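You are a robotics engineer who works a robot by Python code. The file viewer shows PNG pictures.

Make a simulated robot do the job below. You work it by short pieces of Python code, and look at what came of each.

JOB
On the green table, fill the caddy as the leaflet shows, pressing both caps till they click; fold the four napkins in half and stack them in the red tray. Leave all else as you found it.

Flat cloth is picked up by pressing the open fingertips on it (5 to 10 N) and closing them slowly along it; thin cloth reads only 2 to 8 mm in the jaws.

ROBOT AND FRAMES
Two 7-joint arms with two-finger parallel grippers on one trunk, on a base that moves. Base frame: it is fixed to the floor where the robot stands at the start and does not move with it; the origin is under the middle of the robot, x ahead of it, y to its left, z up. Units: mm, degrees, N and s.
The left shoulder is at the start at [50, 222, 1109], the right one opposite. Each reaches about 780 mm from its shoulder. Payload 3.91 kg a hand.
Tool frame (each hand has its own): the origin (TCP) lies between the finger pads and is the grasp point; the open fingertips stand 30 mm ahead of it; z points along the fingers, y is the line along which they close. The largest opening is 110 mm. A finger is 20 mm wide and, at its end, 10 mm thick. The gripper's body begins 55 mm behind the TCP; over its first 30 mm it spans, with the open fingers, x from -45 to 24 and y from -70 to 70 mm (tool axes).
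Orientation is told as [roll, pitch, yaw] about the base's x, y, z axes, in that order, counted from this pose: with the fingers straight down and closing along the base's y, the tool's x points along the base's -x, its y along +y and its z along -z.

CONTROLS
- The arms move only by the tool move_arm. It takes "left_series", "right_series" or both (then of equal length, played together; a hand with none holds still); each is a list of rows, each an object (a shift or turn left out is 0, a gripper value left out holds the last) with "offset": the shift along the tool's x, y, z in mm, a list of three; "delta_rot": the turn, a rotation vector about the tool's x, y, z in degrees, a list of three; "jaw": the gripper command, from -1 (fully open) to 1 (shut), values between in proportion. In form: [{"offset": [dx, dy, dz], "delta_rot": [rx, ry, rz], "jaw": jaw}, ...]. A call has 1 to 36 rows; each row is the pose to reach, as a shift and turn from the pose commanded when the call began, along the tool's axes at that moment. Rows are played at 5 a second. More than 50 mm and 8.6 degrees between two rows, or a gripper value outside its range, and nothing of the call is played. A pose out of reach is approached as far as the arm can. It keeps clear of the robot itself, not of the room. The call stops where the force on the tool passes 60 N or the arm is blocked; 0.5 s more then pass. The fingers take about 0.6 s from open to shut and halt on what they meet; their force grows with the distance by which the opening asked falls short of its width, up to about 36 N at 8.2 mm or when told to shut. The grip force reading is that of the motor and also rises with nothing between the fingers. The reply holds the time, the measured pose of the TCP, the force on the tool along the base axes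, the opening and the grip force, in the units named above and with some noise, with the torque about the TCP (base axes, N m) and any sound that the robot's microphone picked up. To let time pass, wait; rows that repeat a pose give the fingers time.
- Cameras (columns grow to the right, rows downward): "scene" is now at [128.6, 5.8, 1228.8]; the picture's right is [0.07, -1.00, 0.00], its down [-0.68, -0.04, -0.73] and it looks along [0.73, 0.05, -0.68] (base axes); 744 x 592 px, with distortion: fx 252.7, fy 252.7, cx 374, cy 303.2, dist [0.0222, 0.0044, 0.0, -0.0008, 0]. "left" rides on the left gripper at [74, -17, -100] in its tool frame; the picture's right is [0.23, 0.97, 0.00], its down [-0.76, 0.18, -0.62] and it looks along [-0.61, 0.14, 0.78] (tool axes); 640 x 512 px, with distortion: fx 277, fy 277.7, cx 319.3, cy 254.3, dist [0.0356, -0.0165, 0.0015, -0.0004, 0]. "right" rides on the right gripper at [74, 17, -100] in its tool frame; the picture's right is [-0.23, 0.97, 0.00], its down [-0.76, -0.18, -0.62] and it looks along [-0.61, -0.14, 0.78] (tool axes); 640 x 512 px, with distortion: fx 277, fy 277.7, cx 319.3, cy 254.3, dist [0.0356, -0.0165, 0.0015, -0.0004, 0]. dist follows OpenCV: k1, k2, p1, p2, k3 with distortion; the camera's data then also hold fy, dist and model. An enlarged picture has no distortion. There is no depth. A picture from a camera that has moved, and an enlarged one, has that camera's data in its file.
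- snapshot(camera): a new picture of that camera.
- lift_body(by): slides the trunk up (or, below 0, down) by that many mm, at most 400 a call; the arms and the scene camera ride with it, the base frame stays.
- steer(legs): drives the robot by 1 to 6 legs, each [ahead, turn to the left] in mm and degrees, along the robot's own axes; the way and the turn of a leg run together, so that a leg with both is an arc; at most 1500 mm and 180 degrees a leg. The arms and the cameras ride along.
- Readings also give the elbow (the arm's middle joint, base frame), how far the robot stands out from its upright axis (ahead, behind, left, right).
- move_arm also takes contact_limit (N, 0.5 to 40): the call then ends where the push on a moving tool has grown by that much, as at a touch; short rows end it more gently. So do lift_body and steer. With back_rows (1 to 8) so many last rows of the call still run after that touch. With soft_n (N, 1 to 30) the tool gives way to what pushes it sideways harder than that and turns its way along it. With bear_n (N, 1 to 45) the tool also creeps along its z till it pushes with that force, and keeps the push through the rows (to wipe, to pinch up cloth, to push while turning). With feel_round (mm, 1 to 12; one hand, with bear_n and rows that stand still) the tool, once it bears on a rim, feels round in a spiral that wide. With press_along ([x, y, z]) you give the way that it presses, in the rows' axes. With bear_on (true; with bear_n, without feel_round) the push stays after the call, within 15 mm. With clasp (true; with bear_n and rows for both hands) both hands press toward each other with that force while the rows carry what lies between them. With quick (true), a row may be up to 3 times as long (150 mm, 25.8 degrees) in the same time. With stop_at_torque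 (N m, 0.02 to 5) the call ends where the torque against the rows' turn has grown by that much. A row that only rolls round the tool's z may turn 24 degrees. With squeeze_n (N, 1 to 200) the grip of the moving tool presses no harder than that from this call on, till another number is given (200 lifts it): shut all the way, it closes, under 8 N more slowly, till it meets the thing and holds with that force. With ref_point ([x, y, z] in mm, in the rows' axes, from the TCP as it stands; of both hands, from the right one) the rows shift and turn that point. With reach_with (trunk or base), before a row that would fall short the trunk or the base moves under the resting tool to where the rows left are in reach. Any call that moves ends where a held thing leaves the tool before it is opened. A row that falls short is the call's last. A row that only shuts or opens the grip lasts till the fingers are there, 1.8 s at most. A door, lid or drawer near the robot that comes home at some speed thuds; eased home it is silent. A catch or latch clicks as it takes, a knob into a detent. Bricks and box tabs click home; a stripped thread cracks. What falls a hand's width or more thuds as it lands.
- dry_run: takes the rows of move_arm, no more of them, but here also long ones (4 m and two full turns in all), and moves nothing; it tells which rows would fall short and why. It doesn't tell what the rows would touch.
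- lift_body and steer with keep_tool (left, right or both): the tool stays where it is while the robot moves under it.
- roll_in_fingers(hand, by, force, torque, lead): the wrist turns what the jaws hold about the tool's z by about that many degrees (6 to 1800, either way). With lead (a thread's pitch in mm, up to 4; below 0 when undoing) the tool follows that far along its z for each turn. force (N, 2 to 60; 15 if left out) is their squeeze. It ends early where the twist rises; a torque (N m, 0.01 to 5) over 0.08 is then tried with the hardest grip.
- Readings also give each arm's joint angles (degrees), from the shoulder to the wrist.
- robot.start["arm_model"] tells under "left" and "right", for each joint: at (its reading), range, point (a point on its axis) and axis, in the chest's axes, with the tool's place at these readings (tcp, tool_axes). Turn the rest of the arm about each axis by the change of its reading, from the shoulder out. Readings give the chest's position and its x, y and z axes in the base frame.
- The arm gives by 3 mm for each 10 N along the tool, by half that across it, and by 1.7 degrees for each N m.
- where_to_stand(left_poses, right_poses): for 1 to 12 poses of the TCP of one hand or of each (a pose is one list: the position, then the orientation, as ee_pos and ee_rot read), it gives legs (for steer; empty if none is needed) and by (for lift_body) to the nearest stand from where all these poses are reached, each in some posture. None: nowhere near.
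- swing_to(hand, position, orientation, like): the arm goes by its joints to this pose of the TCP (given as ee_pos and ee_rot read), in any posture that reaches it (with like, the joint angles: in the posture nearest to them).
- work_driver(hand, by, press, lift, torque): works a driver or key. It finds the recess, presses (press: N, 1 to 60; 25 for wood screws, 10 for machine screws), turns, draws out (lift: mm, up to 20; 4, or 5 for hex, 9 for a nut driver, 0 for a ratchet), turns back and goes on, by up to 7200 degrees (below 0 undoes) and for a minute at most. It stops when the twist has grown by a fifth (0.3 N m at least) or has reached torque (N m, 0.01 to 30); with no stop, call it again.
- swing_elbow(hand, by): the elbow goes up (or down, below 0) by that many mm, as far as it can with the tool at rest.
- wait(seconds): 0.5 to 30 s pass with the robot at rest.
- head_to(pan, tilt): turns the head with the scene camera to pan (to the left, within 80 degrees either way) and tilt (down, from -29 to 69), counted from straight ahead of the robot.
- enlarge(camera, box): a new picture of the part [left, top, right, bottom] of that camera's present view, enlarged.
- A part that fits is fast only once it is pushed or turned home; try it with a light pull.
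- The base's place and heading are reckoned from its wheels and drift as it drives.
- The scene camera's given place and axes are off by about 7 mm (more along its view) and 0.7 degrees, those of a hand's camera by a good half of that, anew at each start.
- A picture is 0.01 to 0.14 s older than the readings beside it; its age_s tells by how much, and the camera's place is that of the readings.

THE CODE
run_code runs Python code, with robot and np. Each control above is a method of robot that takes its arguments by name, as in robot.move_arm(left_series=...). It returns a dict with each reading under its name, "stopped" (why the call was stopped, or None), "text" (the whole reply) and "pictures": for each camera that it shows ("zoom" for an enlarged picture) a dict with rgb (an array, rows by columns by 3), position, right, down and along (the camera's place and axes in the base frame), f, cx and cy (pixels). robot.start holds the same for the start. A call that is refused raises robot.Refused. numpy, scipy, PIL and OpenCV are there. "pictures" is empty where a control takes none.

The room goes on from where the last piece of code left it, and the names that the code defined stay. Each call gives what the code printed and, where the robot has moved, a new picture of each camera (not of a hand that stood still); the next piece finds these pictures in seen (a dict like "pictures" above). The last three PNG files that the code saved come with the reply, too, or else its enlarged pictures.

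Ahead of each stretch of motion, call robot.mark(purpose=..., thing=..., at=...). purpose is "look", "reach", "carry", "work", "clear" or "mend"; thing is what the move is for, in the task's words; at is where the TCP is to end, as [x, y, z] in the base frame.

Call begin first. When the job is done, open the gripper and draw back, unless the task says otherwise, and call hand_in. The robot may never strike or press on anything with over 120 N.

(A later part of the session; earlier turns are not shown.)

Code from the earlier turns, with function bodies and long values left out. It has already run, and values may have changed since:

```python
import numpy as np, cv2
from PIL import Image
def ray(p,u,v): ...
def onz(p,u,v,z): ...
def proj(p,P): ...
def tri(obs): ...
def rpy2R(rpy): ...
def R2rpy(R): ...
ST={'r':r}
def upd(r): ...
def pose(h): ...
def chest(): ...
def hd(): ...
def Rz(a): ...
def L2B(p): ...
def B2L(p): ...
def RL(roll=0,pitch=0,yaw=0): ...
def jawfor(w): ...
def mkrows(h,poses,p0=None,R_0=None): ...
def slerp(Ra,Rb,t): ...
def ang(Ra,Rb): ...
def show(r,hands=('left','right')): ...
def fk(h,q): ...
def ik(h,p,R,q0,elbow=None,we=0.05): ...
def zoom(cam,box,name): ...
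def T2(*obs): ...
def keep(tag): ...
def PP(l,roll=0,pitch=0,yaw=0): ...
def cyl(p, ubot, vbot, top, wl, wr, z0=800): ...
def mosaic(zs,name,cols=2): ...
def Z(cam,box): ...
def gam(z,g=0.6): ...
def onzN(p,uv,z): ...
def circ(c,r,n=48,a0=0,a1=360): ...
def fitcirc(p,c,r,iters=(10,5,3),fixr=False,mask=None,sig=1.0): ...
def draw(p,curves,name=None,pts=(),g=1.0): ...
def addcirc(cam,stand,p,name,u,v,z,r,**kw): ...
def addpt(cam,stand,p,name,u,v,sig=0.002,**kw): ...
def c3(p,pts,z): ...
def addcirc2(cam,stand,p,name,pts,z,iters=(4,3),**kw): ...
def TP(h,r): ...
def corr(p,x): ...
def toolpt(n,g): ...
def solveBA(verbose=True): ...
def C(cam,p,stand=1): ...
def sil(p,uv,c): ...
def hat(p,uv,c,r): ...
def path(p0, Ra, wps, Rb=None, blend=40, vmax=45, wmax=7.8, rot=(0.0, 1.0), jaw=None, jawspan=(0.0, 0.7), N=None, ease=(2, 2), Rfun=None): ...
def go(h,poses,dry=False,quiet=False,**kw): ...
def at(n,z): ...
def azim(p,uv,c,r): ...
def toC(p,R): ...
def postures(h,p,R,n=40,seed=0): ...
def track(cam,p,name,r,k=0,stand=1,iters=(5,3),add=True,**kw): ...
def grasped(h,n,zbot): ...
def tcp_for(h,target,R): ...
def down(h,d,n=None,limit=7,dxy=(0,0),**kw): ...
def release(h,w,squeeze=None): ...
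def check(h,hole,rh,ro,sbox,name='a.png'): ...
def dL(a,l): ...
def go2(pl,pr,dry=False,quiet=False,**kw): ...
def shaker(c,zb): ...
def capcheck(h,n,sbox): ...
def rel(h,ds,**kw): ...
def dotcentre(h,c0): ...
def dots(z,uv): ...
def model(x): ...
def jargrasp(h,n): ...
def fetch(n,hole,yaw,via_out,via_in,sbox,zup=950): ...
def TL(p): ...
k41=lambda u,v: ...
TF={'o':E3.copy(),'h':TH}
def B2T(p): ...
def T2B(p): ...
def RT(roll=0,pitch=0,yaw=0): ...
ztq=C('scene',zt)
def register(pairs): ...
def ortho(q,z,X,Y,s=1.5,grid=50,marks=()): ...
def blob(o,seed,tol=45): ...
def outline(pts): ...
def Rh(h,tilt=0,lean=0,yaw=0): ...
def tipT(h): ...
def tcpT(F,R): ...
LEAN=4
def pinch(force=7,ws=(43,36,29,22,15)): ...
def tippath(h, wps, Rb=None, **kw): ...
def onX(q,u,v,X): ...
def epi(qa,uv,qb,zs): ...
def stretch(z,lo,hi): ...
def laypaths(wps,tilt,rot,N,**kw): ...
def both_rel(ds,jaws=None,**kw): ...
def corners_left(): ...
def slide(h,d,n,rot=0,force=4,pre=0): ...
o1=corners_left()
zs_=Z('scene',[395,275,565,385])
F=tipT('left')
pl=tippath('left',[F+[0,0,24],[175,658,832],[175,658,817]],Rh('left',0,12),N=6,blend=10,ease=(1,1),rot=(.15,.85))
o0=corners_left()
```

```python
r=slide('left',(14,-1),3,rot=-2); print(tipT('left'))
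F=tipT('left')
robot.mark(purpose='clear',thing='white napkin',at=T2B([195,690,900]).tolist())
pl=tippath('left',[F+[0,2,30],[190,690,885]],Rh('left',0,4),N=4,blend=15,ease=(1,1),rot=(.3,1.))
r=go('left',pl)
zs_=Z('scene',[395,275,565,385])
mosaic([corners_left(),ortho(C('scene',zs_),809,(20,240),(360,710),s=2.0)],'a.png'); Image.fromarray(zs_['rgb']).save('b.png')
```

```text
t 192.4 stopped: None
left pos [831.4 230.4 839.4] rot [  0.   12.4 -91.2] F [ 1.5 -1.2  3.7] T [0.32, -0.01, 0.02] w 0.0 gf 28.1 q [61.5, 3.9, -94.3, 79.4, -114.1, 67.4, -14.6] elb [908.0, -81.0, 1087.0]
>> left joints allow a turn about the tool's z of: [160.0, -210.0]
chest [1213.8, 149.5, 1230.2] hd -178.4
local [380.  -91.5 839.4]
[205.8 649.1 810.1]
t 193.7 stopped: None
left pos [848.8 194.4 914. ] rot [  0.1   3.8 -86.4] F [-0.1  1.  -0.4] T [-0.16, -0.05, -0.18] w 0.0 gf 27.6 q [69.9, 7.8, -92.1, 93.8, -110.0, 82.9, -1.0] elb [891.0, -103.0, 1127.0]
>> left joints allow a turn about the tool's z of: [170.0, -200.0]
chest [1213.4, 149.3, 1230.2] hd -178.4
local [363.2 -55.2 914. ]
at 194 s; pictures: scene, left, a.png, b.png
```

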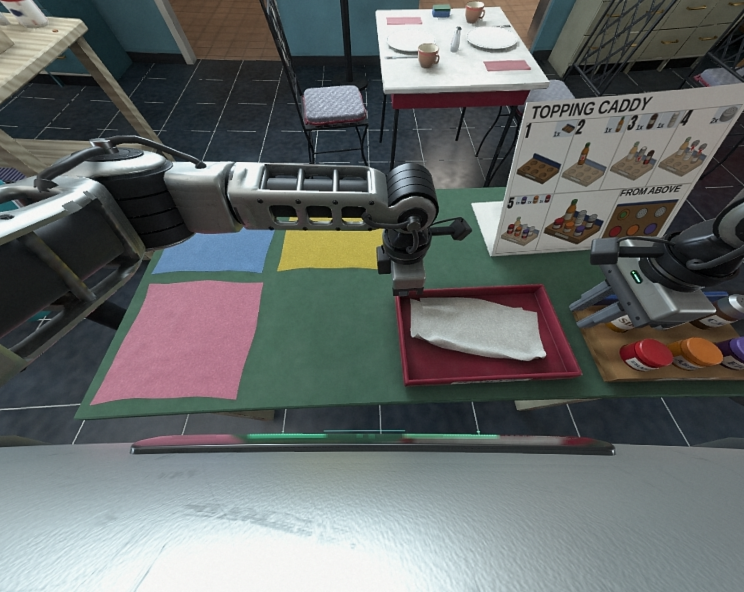

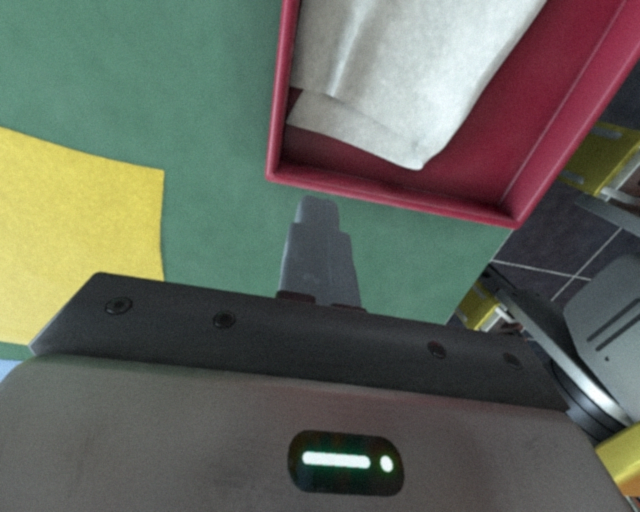

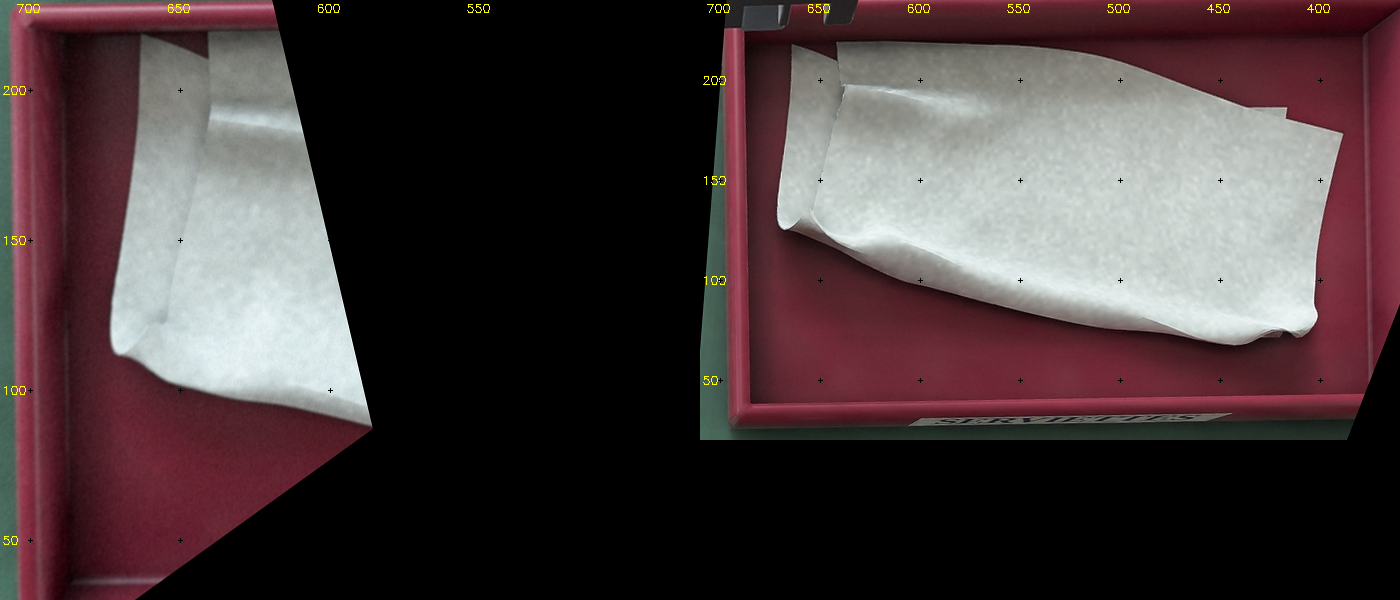

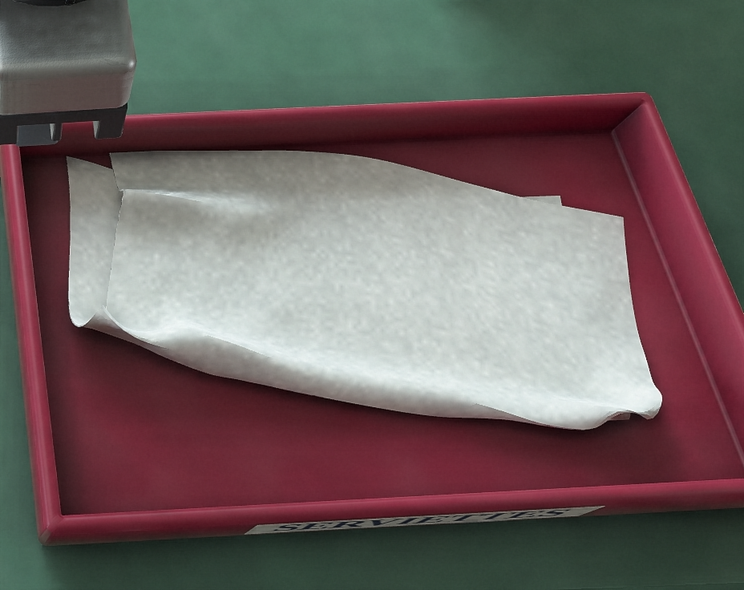

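```python
robot.mark(purpose='mend',thing='white napkin, set it square in the tray',at=T2B([120,628,838]).tolist())
pl=tippath('left',[[150,620,865],[150,620,816]],Rh('left',0,0,yaw=-4),N=6,blend=30,ease=(1,3))
r=go('left',pl,quiet=True)
r=slide('left',(-30,8),5,rot=9,pre=4); print(tipT('left'))
F=tipT('left')
robot.mark(purpose='clear',thing='white napkin',at=T2B([220,760,915]).tolist())
pl=tippath('left',[F+[0,0,60],[220,760,885]],Rh('left',0,4),N=6,blend=30,ease=(1,2),rot=(.3,1.),jaw=(1,jawfor(50)),jawspan=(.4,.8))
r=go('left',pl)
zs_=Z('scene',[395,275,565,385])
mosaic([ortho(C('scene',zs_),809,(20,240),(360,710),s=2.0),zs_],'a.png')
```

```text
t 197.4 stopped: None
left pos [914.7 265.  838.4] rot [ -0.4   0.2 -81.2] F [-0.7 -0.1  3.6] T [0.0, 0.03, -0.01] w 0.0 gf 28.0 q [61.0, -8.3, -101.1, 81.9, -118.3, 80.3, 12.7] elb [915.0, -19.0, 1085.0]
>> left joints allow a turn about the tool's z of: [190.0, -180.0]
chest [1213.6, 149.4, 1230.2] hd -178.4
local [ 295.6 -123.9  838.4]
[121.2 626.6 808.4]
t 199.2 stopped: None
left pos [825.9 122.1 912.5] rot [  0.2   4.1 -86. ] F [-0.2 -0.7 -1.4] T [0.17, 0.12, -0.02] w 50.0 gf 0.0 q [71.2, 20.6, -92.2, 99.3, -108.1, 80.3, -7.8] elb [902.0, -168.0, 1137.0]
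>> left joints allow a turn about the tool's z of: [160.0, -200.0]
chest [1213.4, 149.6, 1230.2] hd -178.4
local [388.1  16.7 912.5]
at 199 s; pictures: scene, left, a.png
```

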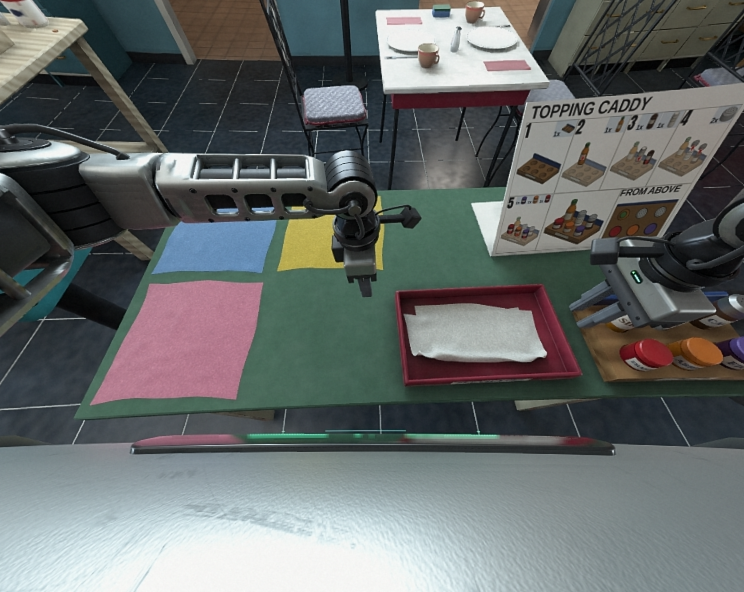

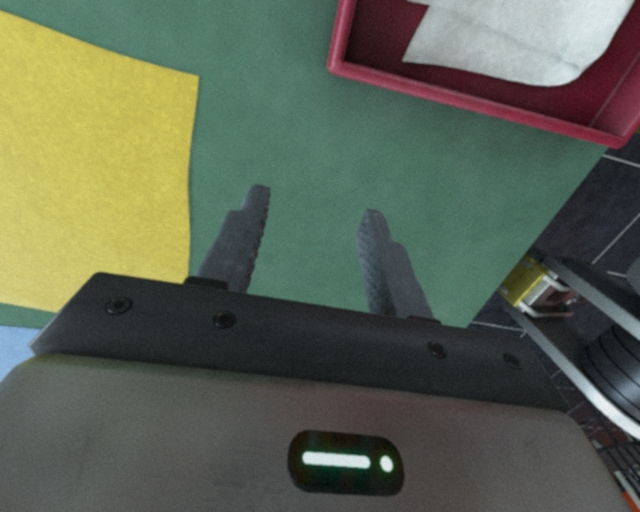

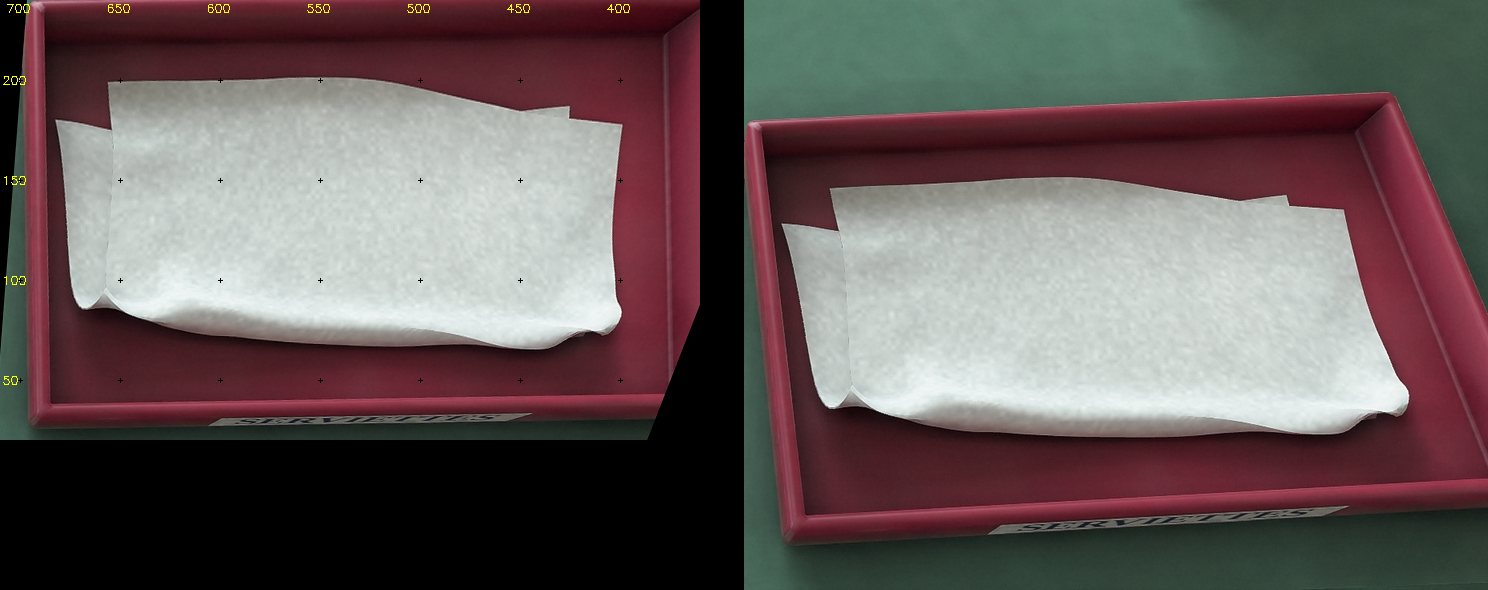

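```python
robot.mark(purpose='mend',thing='white napkin, square its halves at the tray wall',at=T2B([207,410,839]).tolist())
pp={'left':tippath('left',[[170,664,880],[170,664,818]],Rh('left',0,21),N=8,blend=30,ease=(2,3),rot=(0,.7),jaw=(jawfor(50),1),jawspan=(0,.4)),
    'right':tippath('right',[[168,415,880],[168,415,817]],Rh('right',0,18),N=8,blend=30,ease=(2,3),rot=(0,.7),jaw=(jawfor(20),1),jawspan=(0,.4))}
assert 'every' in go2(pp['left'],pp['right'],dry=True); r=go2(pp['left'],pp['right'],quiet=True); print(tipT('left'),tipT('right'))
def slide2(dl,dr,n,force=4,pre=0):
    pp={}
    for h,d in (('left',dl),('right',dr)):
        p,R=pose(h); pp[h]=[(p,R)]*pre+[(p+Rz(TF['h'])@np.array([d[0],d[1],0.])*(k+1)/n,R) for k in range(n)]
    r=go2(pp['left'],pp['right'],bear_n=force); print(tipT('left'),tipT('right')); return r
r=slide2((30,-6),(30,4),6,pre=4)
def traymap(z=809,name='a.png'):
    zs_=Z('scene',[395,275,565,385]); zl=Z('left',[120,0,520,320]); zr=Z('right',[120,0,520,320])
    mosaic([ortho(C('left',zl),z,(20,240),(530,710),s=2.0),ortho(C('right',zr),z,(20,240),(360,540),s=2.0),ortho(C('scene',zs_),z,(20,240),(360,710),s=2.0),zs_],name)
traymap()
```

```text
8 rows: every row is in reach
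[170.1 664.8 817.4] [167.7 414.8 816.7]
t 203.7 stopped: None
left pos [839.3 220.3 839.5] rot [  0.4  20.9 -86. ] F [ 1.4 -0.6  3.7] T [0.28, -0.04, -0.06] w 0.0 gf 27.7 q [58.7, 11.3, -92.8, 87.3, -116.7, 59.8, -9.6] elb [919.0, -120.0, 1075.0]
right pos [823.1 475.4 840.9] rot [ 0.  17.7 93.6] F [0.1 0.  0.7] T [0.26, 0.08, -0.24] w 0.0 gf 27.7 q [41.3, 68.6, -68.5, 94.0, -90.6, 61.1, -74.2] elb [1061.0, 638.0, 1140.0]
>> left joints allow a turn about the tool's z of: [170.0, -210.0]
>> right joints allow a turn about the tool's z of: [240.0, -90.0]
chest [1213.7, 149.5, 1229.5] hd -178.4
local [372.3 -81.2 839.5] [ 381.4 -336.6  840.9]
[199.  655.5 811.5] [198.1 419.7 812.3]
at 204 s; pictures: scene, right, left, a.png
```

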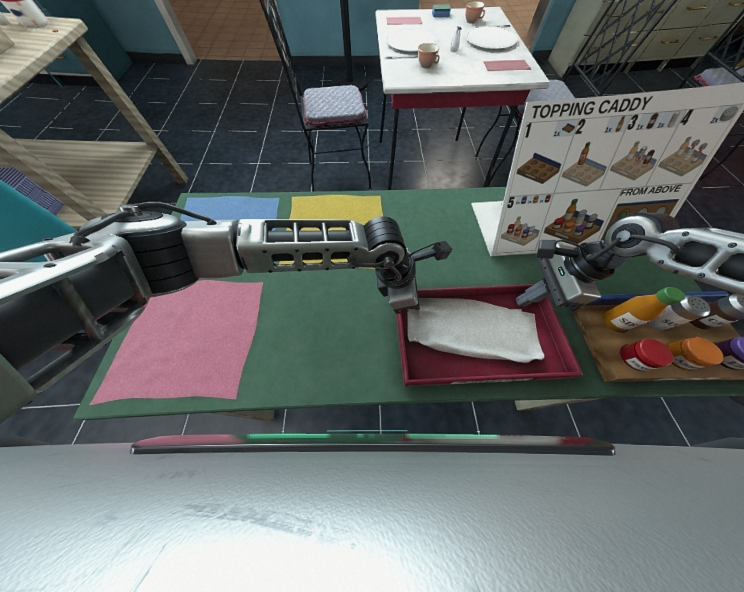

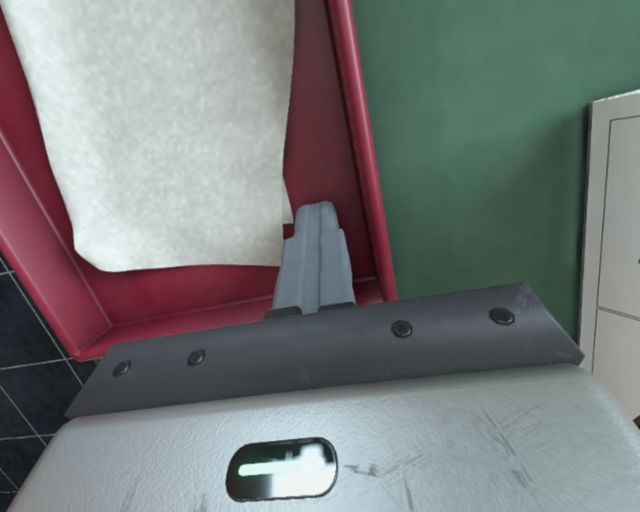

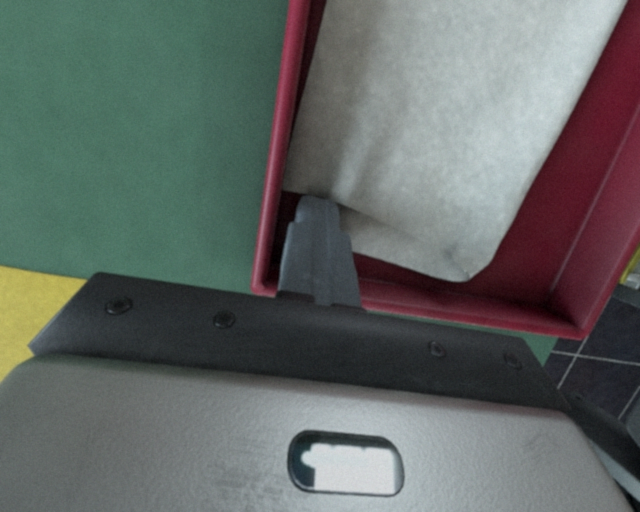

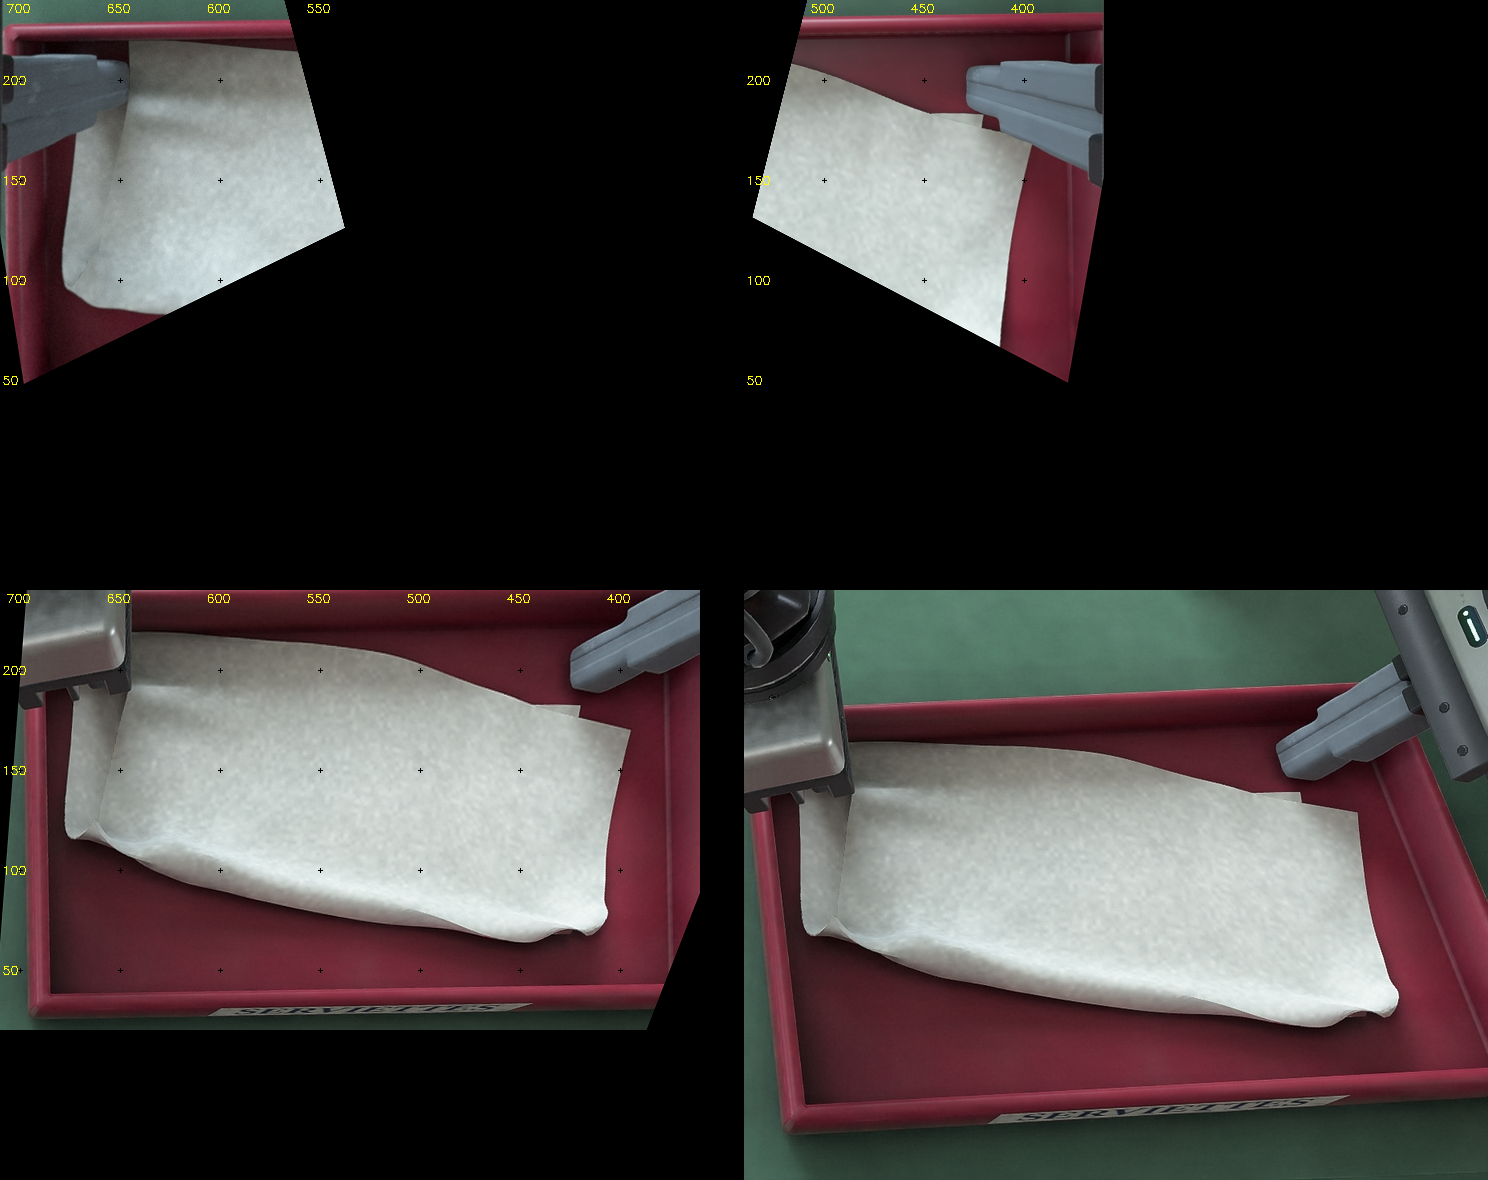

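```python
F=tipT('right')
pr=tippath('right',[F+[0,0,14],[159,412,826],[159,412,814]],Rh('right',0,18),N=5,blend=8,ease=(1,1))
r=go('right',pr,quiet=True); print(tipT('right'))
r=upd(robot.move_arm(right_series=[{}]*5,bear_n=6)); show(r,('right',)); print(tipT('right'))
r=slide('right',(46,13),8,rot=6,force=6); print(tipT('right'))
traymap()
```

```text
[158.1 412.2 813.5]
t 206.2 stopped: None
right pos [861.8 484.7 840.5] rot [ 0.2 18.1 94.2] F [0.8 0.5 5.5] T [0.06, 0.19, -0.32] w 0.0 gf 27.8 q [37.1, 75.2, -69.1, 100.8, -89.7, 56.2, -74.8] elb [1087.0, 651.0, 1159.0]
>> right joints allow a turn about the tool's z of: [240.0, -90.0]
chest [1214.0, 149.3, 1229.6] hd -178.4
[158.9 413.2 812. ]
t 208.3 stopped: None
right pos [817.1 468.5 840.6] rot [-0.1 18.1 99.9] F [1.8 2.2 6. ] T [0.22, 0.08, -0.32] w 0.0 gf 28.2 q [42.3, 65.8, -67.9, 91.5, -90.3, 64.5, -80.4] elb [1051.0, 631.0, 1132.0]
>> right joints allow a turn about the tool's z of: [250.0, -90.0]
chest [1214.1, 149.3, 1229.5] hd -178.4
local [ 388.  -330.1  840.6]
[203.5 426.3 812.1]
at 208 s; pictures: scene, right, a.png
```

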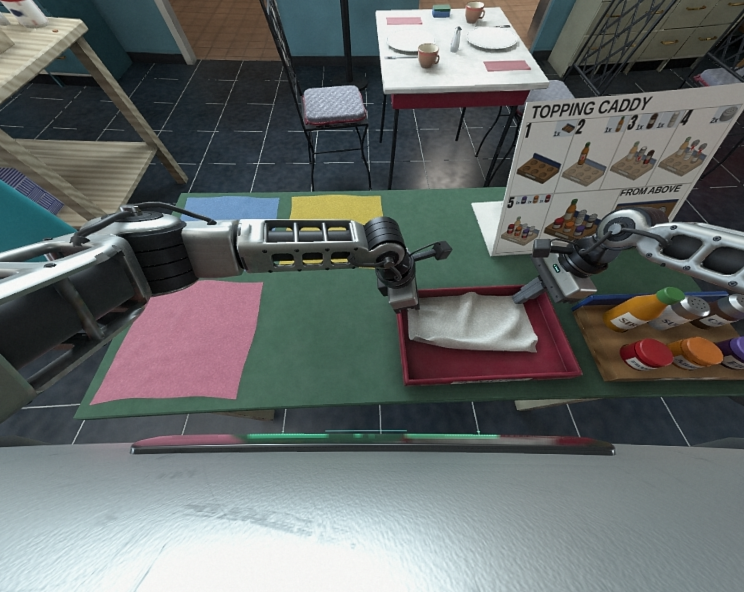

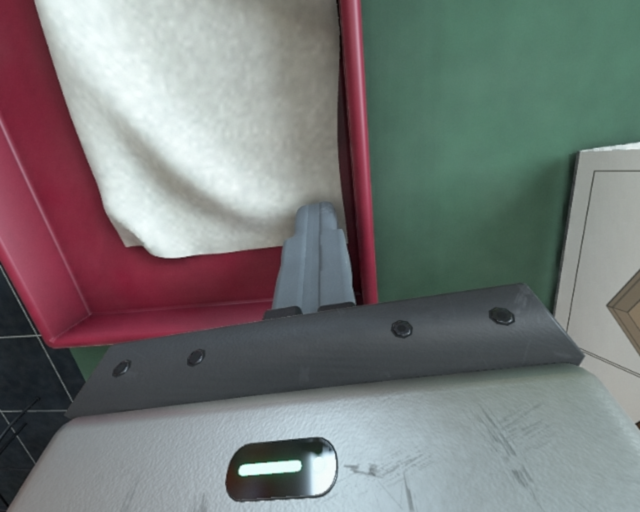

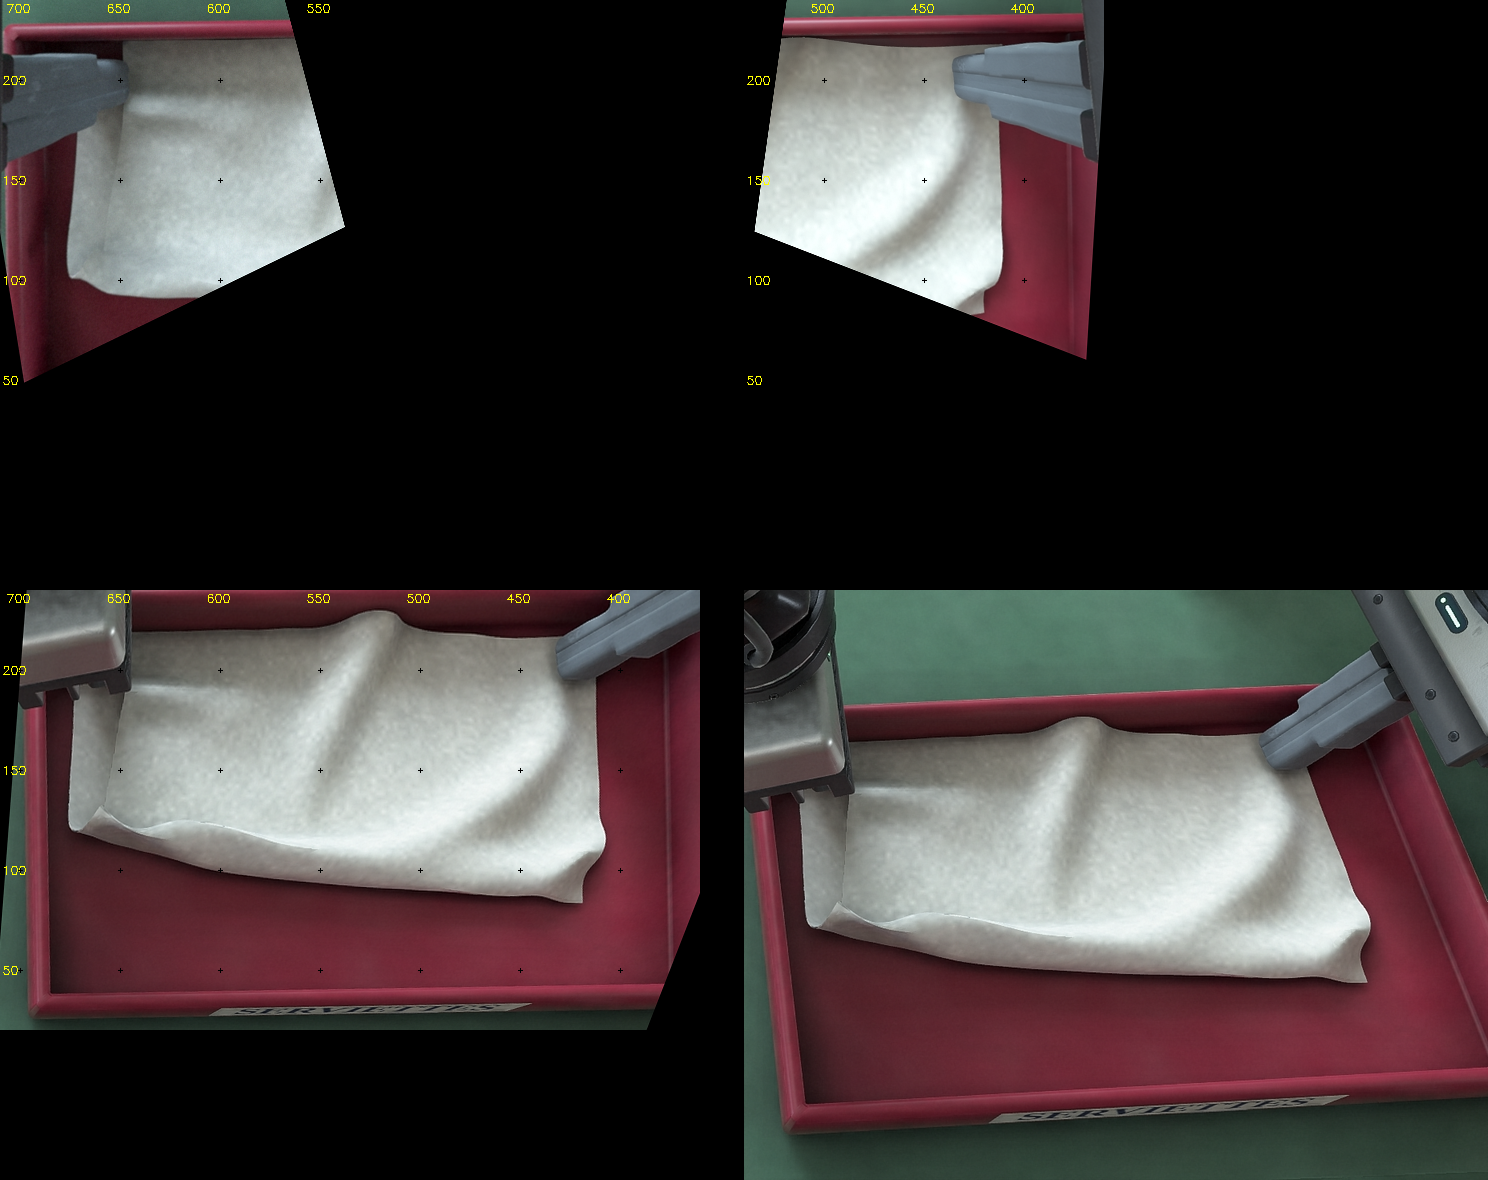

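```python
r=slide2((-10,0),(-12,-6),4,force=6)
robot.mark(purpose='clear',thing='white napkin',at=T2B([230,480,930]).tolist())
Fl,Fr=tipT('left'),tipT('right')
pp={'left':tippath('left',[Fl+[0,3,55],[260,790,890]],Rh('left',0,LEAN),N=7,blend=25,ease=(2,2),rot=(.25,1.),jaw=(1,jawfor(50)),jawspan=(.45,.9)),
    'right':tippath('right',[Fr+[0,0,55],[270,540,910]],Rh('right',0,LEAN),N=7,blend=25,ease=(2,2),rot=(.25,1.),jaw=(1,jawfor(50)),jawspan=(.45,.9))}
assert 'every' in go2(pp['left'],pp['right'],dry=True); r=go2(pp['left'],pp['right'])
traymap()
```

```text
t 209.4 stopped: None
left pos [846.5 221.9 839.5] rot [  0.   21.  -86.1] F [-1.6 -0.1  6.4] T [0.08, -0.04, -0.03] w 0.0 gf 28.3 q [58.4, 11.4, -93.3, 88.9, -118.4, 59.8, -7.7] elb [920.0, -120.0, 1073.0]
right pos [826.8 474.4 840.5] rot [  0.3  18.1 100. ] F [-1.6 -0.9  7.5] T [0.05, -0.01, -0.27] w 0.0 gf 27.7 q [41.0, 68.0, -67.9, 93.3, -89.8, 63.0, -81.0] elb [1060.0, 637.0, 1137.0]
>> left joints allow a turn about the tool's z of: [170.0, -210.0]
>> right joints allow a turn about the tool's z of: [250.0, -90.0]
chest [1214.0, 149.1, 1229.6] hd -178.4
local [365.3 -83.  839.5] [ 378.  -336.   840.5]
[191.9 654.3 811.5] [193.6 421.1 812. ]
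7 rows: every row is in reach
t 211.3 stopped: None
left pos [788.6  90.6 916.7] rot [  0.    3.6 -86. ] F [-0.7  1.  -1.6] T [0.03, -0.16, -0.16] w 49.6 gf 0.0 q [72.4, 23.8, -90.7, 94.3, -105.7, 80.0, -16.2] elb [905.0, -183.0, 1145.0]
right pos [761.4 344.1 936.7] rot [-0.5  4.  94. ] F [-0.6  0.5  1. ] T [0.12, -0.06, -0.2] w 50.0 gf 0.0 q [59.8, 46.0, -68.9, 98.7, -107.3, 89.1, -43.9] elb [958.0, 566.0, 1125.0]
>> left joints allow a turn about the tool's z of: [150.0, -210.0]
>> right joints allow a turn about the tool's z of: [230.0, -130.0]
chest [1213.5, 149.6, 1229.5] hd -178.4
local [426.4  47.2 916.7] [ 446.5 -207.   936.7]
at 211 s; pictures: scene, right, left, a.png
```

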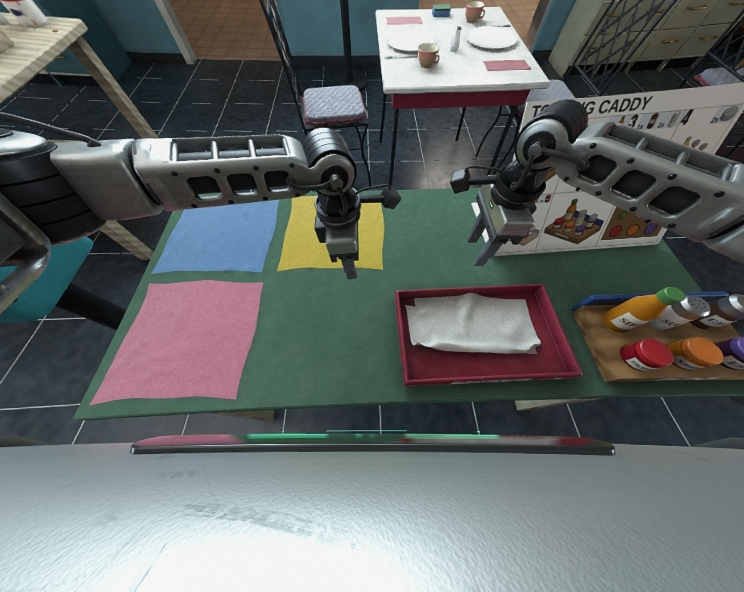

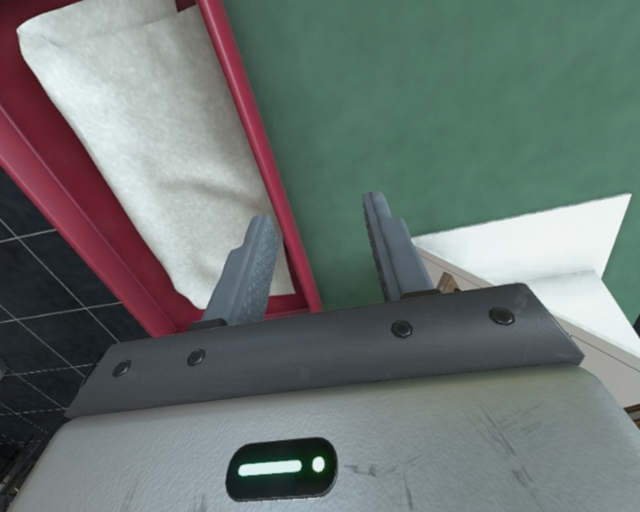

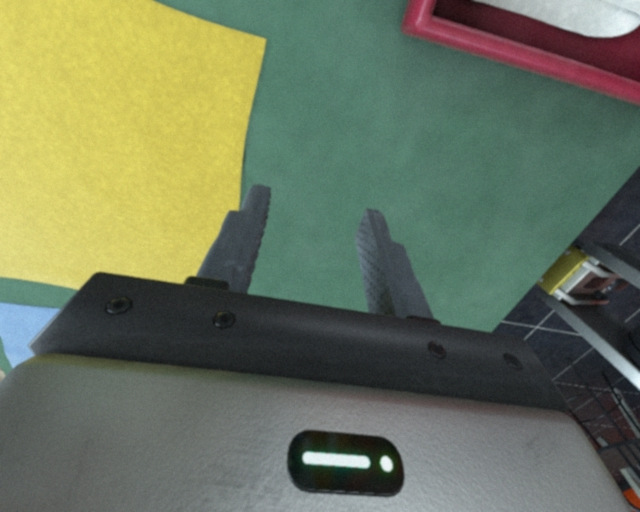

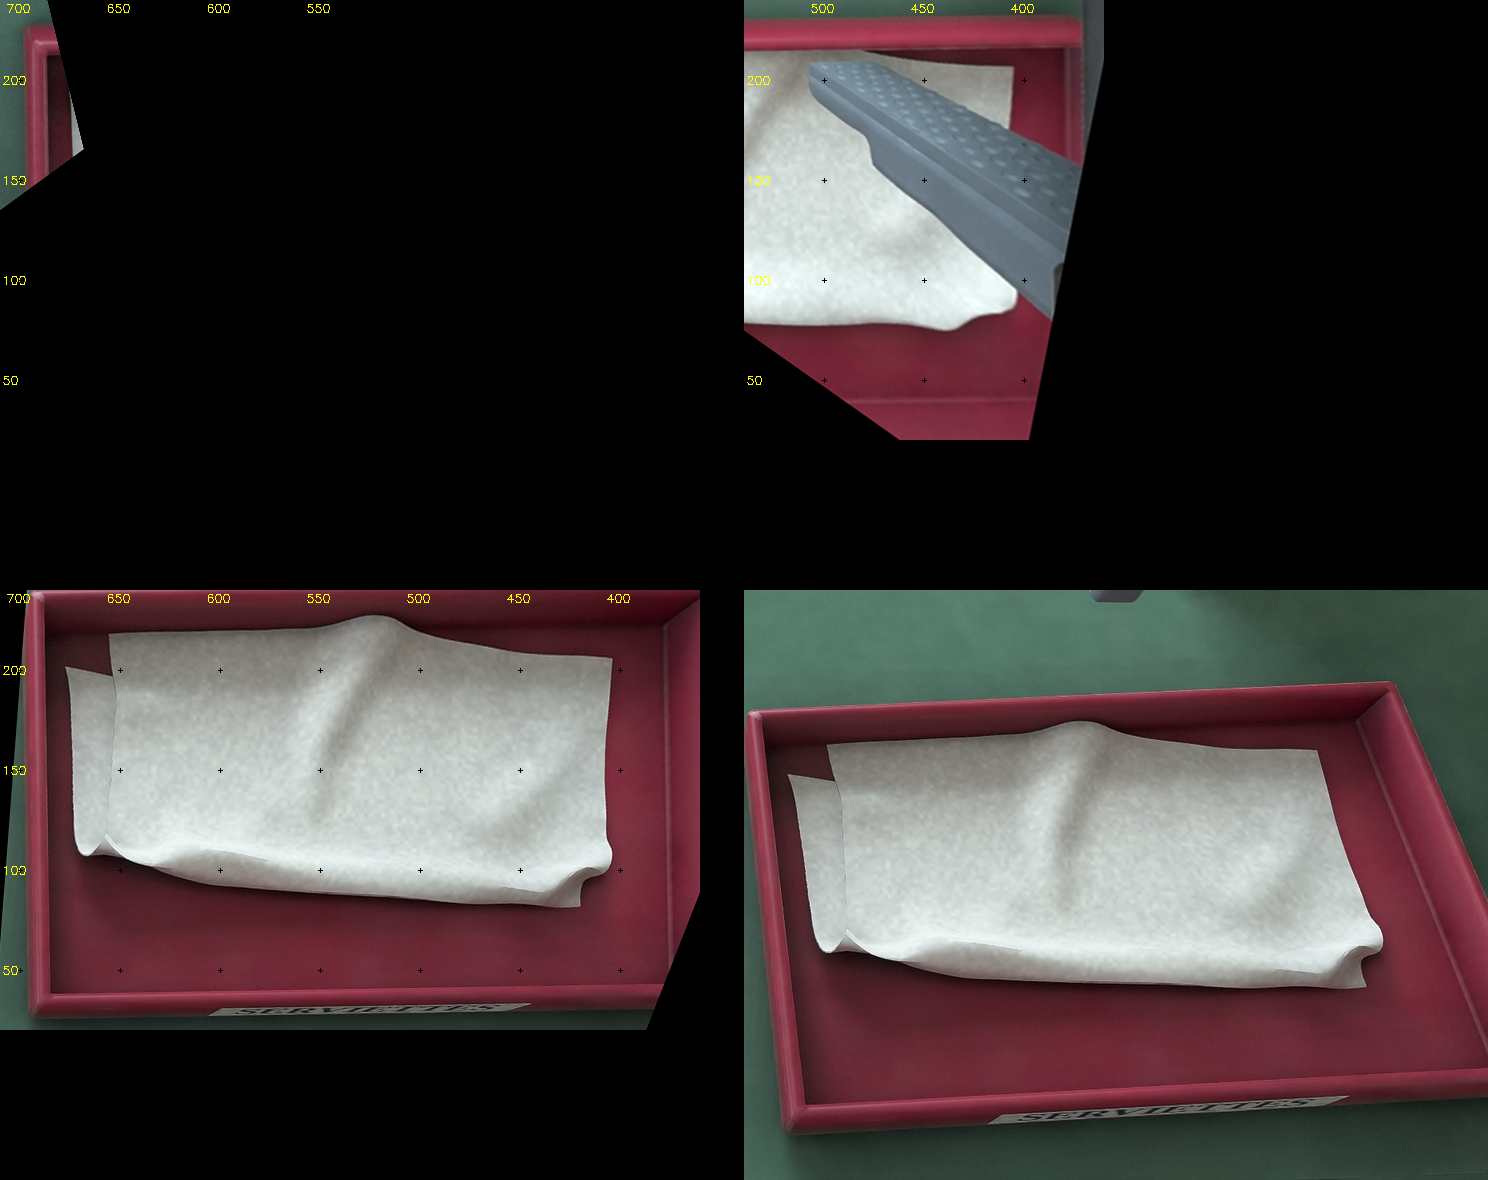

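```python
keep('t211')
def feas(X,Y,hdg,cz,h,F,R,q0):
    c=T2B([X,Y,cz]); Ax=Rz(TF['h']+hdg); pc=Ax.T@(tcpT(F,R)-c); q,e,a,el=ik(h,pc,Ax.T@R,np.array(q0,float)); return q,e
ql0,qr0=ST['r']['left_joint angles'],ST['r']['right_joint angles']
for X,hdg,cz in ((-169,4,1100),(-150,4,1130),(-140,4,1170),(-140,4,1140),(-135,4,1200)):
    out=[]
    for h,F,q0 in (('left',[452.5,951,800],ql0),('right',[448.5,735,800],qr0)):
        for z in (800,975):
            q,e=feas(X,762,hdg,cz,h,[F[0],F[1],z],Rh(h,0,LEAN),q0); out.append((round(q[3]),round(e,1)))
    print(X,hdg,cz,out)
w=robot.where_to_stand(left_poses=[tcpT([452.5,951,802],Rh('left',0,LEAN)).tolist()+R2rpy(Rh('left',0,LEAN)).tolist()],right_poses=[tcpT([448.5,735,802],Rh('right',0,LEAN)).tolist()+R2rpy(Rh('right',0,LEAN)).tolist()]);print(w['text'])
q173=None
print(B2L(C('scene',seen['scene'])['position']))
```

```text
-169 4 1100 [(8, np.float64(4.3)), (8, np.float64(5.8)), (17, np.float64(0.1)), (11, np.float64(0.3))]
-150 4 1130 [(27, np.float64(0.1)), (34, np.float64(0.0)), (34, np.float64(0.0)), (39, np.float64(0.0))]
-140 4 1170 [(28, np.float64(0.0)), (43, np.float64(0.0)), (34, np.float64(0.0)), (47, np.float64(0.0))]
-140 4 1140 [(34, np.float64(0.0)), (42, np.float64(0.0)), (39, np.float64(0.0)), (46, np.float64(0.0))]
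-135 4 1200 [(23, np.float64(0.1)), (47, np.float64(0.0)), (30, np.float64(0.0)), (50, np.float64(0.0))]
legs: [[0.0, 14.0], [927.7, 0.0], [0.0, -14.0]]
by: 0.0
[ 113.     0.3 1314.6]
at 211 s; pictures: scene
```

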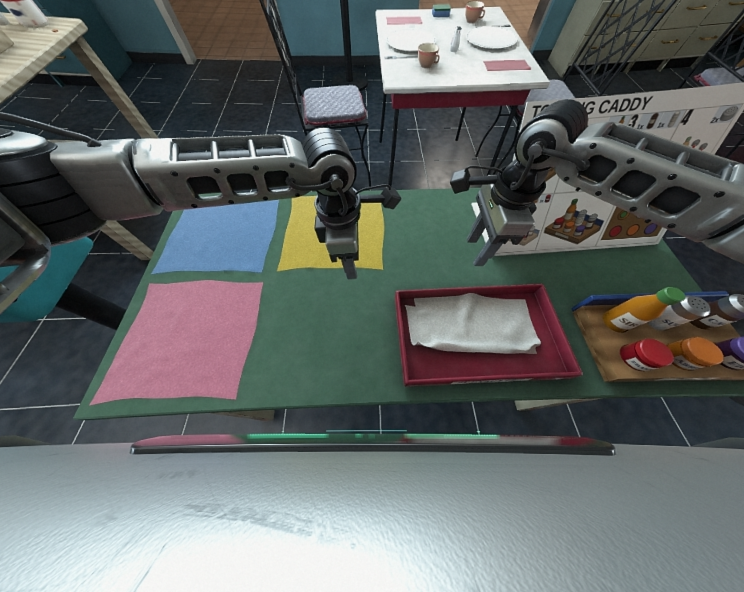

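```python
robot.mark(purpose='reach',thing='yellow napkin',at=T2B([448.5,735,832]).tolist())
r=upd(robot.lift_body(by=-70,keep_tool='both'));show(r,())
r=upd(robot.steer(legs=[[24,5]]));show(r); print('robot',B2T(chest()[0]),round((hd()-TF['h']+180)%360-180,1))
zt=zoom('scene',[395,270,665,440],'a.png')
```

```text
t 212.9 stopped: None
chest [1213.5, 149.5, 1160.9] hd -178.4
t 214.2 stopped: None
left pos [772.7  51.6 916.7] rot [  0.    3.6 -81. ] F [-1.4  1.1 -0.2] T [-0.15, -0.25, -0.04] w 49.6 gf 0.0 q [78.9, 24.9, -86.6, 98.5, -99.3, 86.7, -14.3] elb [907.0, -217.0, 1109.0]
right pos [722.3 301.9 936.7] rot [-0.5  4.1 99. ] F [-1.6  0.   1.3] T [0.11, -0.18, -0.44] w 50.0 gf 0.1 q [66.7, 46.9, -65.8, 101.8, -101.0, 96.9, -41.7] elb [890.0, 543.0, 1083.0]
chest [1190.1, 147.5, 1161.0] hd -173.4
robot [-145.9  762.5 1161. ] 2.7
at 214 s; pictures: scene, right, left, a.png
```

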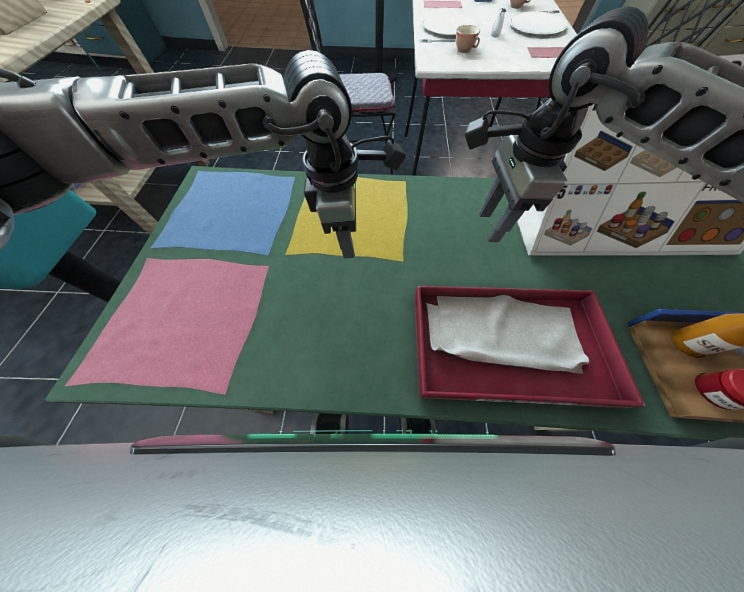

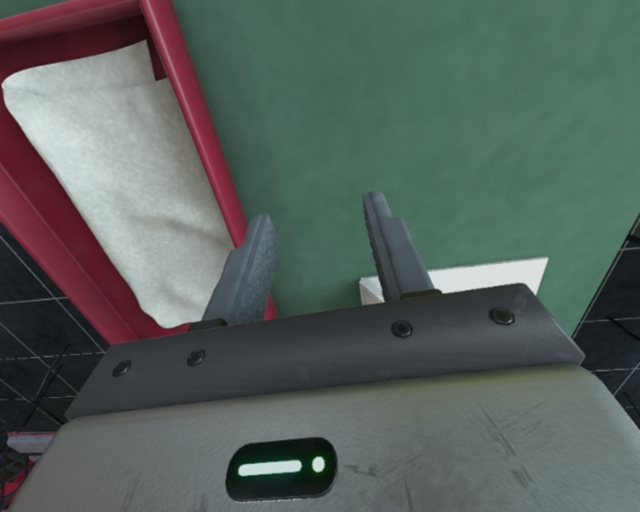

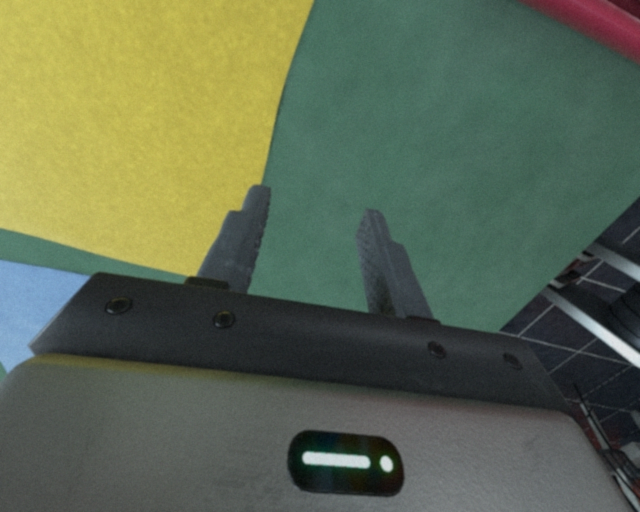

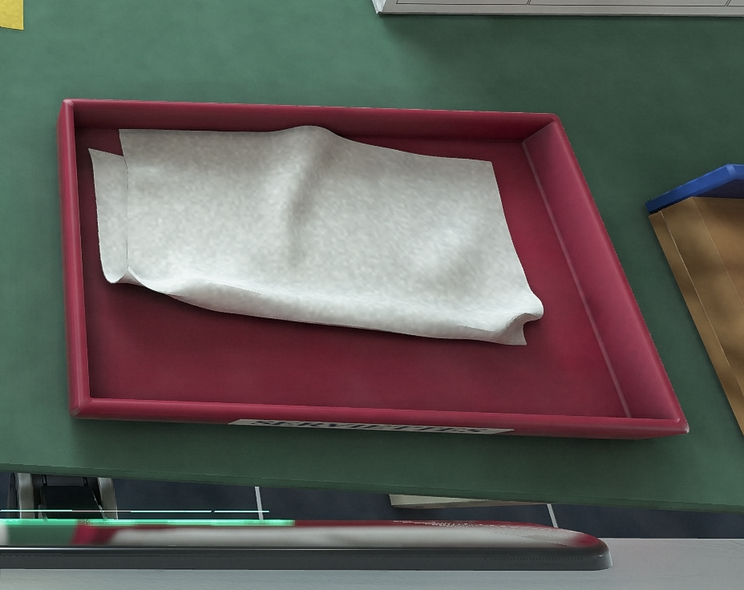

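```python
TRAY_T={n:B2T(onz(ztq,u,v,832))[:2] for n,(u,v) in dict(iBL=(49,140),iBR=(560,119),iFR=(688,425),iFL=(79,458)).items()}; print(TRAY_T)
q=C('scene',zt)
register([(onz(q,u,v,832),TRAY_T[n]) for n,(u,v) in dict(iBL=(73,105),iBR=(553,120),iFR=(677,419),iFL=(80,402)).items()])
print('yellow FR corner',B2T(onz(q,23,29,803.2)))
def approach(PIN,N=12,w=50,up=70,jaw0=None):
    pp={}
    for h,F in PIN.items():
        F=np.array(F,float); w0=ST['r'][h+'_grip_width']
        pp[h]=tippath(h,[F+[0,0,up],F],Rh(h,0,LEAN),blend=60,N=N,ease=(2,4),rot=(0,.8),jaw=None if abs(w0-w)<1.5 else (jawfor(w0),jawfor(w)),jawspan=(0.1,.4))
    assert 'every' in go2(pp['left'],pp['right'],dry=True); r=go2(pp['left'],pp['right']); print(tipT('left'),tipT('right'))
approach({'left':[452.5,951,808],'right':[448.5,735,808]},N=10)
def napmap(X,Y,name='a.png',z=803.2):
    os_=[]
    for h,Yr in (('left',(Y+20,Y+160)),('right',(Y-160,Y-20))):
        zz=robot.snapshot(camera=h)['pictures'][h]; os_.append(ortho(C(h,zz),z,(X-150,X+150),Yr,s=2.5,grid=25))
    mosaic(os_,name); return os_
m0=napmap(442,844)
```

```text
{'iBL': array([223.1, 691.7]), 'iBR': array([226.9, 373. ]), 'iFR': array([ 38.4, 370.2]), 'iFL': array([ 33.2, 691.9])}
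frame moved [-0.2  0.4  0.1] res [-0.3 -1.1  0.1 -0.7  1.  -0.2 -0.9  2. ]
robot [-144.5  763.2 1161. ] 2.6
yellow FR corner [306.2 720.7 803.2]
10 rows: every row is in reach
t 216.7 stopped: None
left pos [607.9 -83.7 837.6] rot [  0.   4. -86.] F [ 0.4 -1.7 -1.4] T [0.32, 0.04, -0.03] w 49.6 gf 0.1 q [75.1, 11.4, -85.2, 32.7, -95.6, 77.4, -71.7] elb [886.0, -151.0, 1087.0]
right pos [596. 136. 838.] rot [-0.1  4.  94.1] F [-0.5 -0.8  1.3] T [0.22, 0.09, -0.16] w 50.0 gf 0.1 q [72.1, -2.0, -73.5, 28.2, -109.8, 80.1, -58.9] elb [836.0, 300.0, 1075.0]
>> left joints allow a turn about the tool's z of: [100.0, -240.0]
>> right joints allow a turn about the tool's z of: [230.0, -110.0]
chest [1190.0, 147.4, 1161.0] hd -173.4
local [604.8 162.6 837.6] [591.4 -57.  838. ]
[452.3 951.2 807.7] [448.9 735.4 808.1]
at 217 s; pictures: scene, right, left, a.png
```

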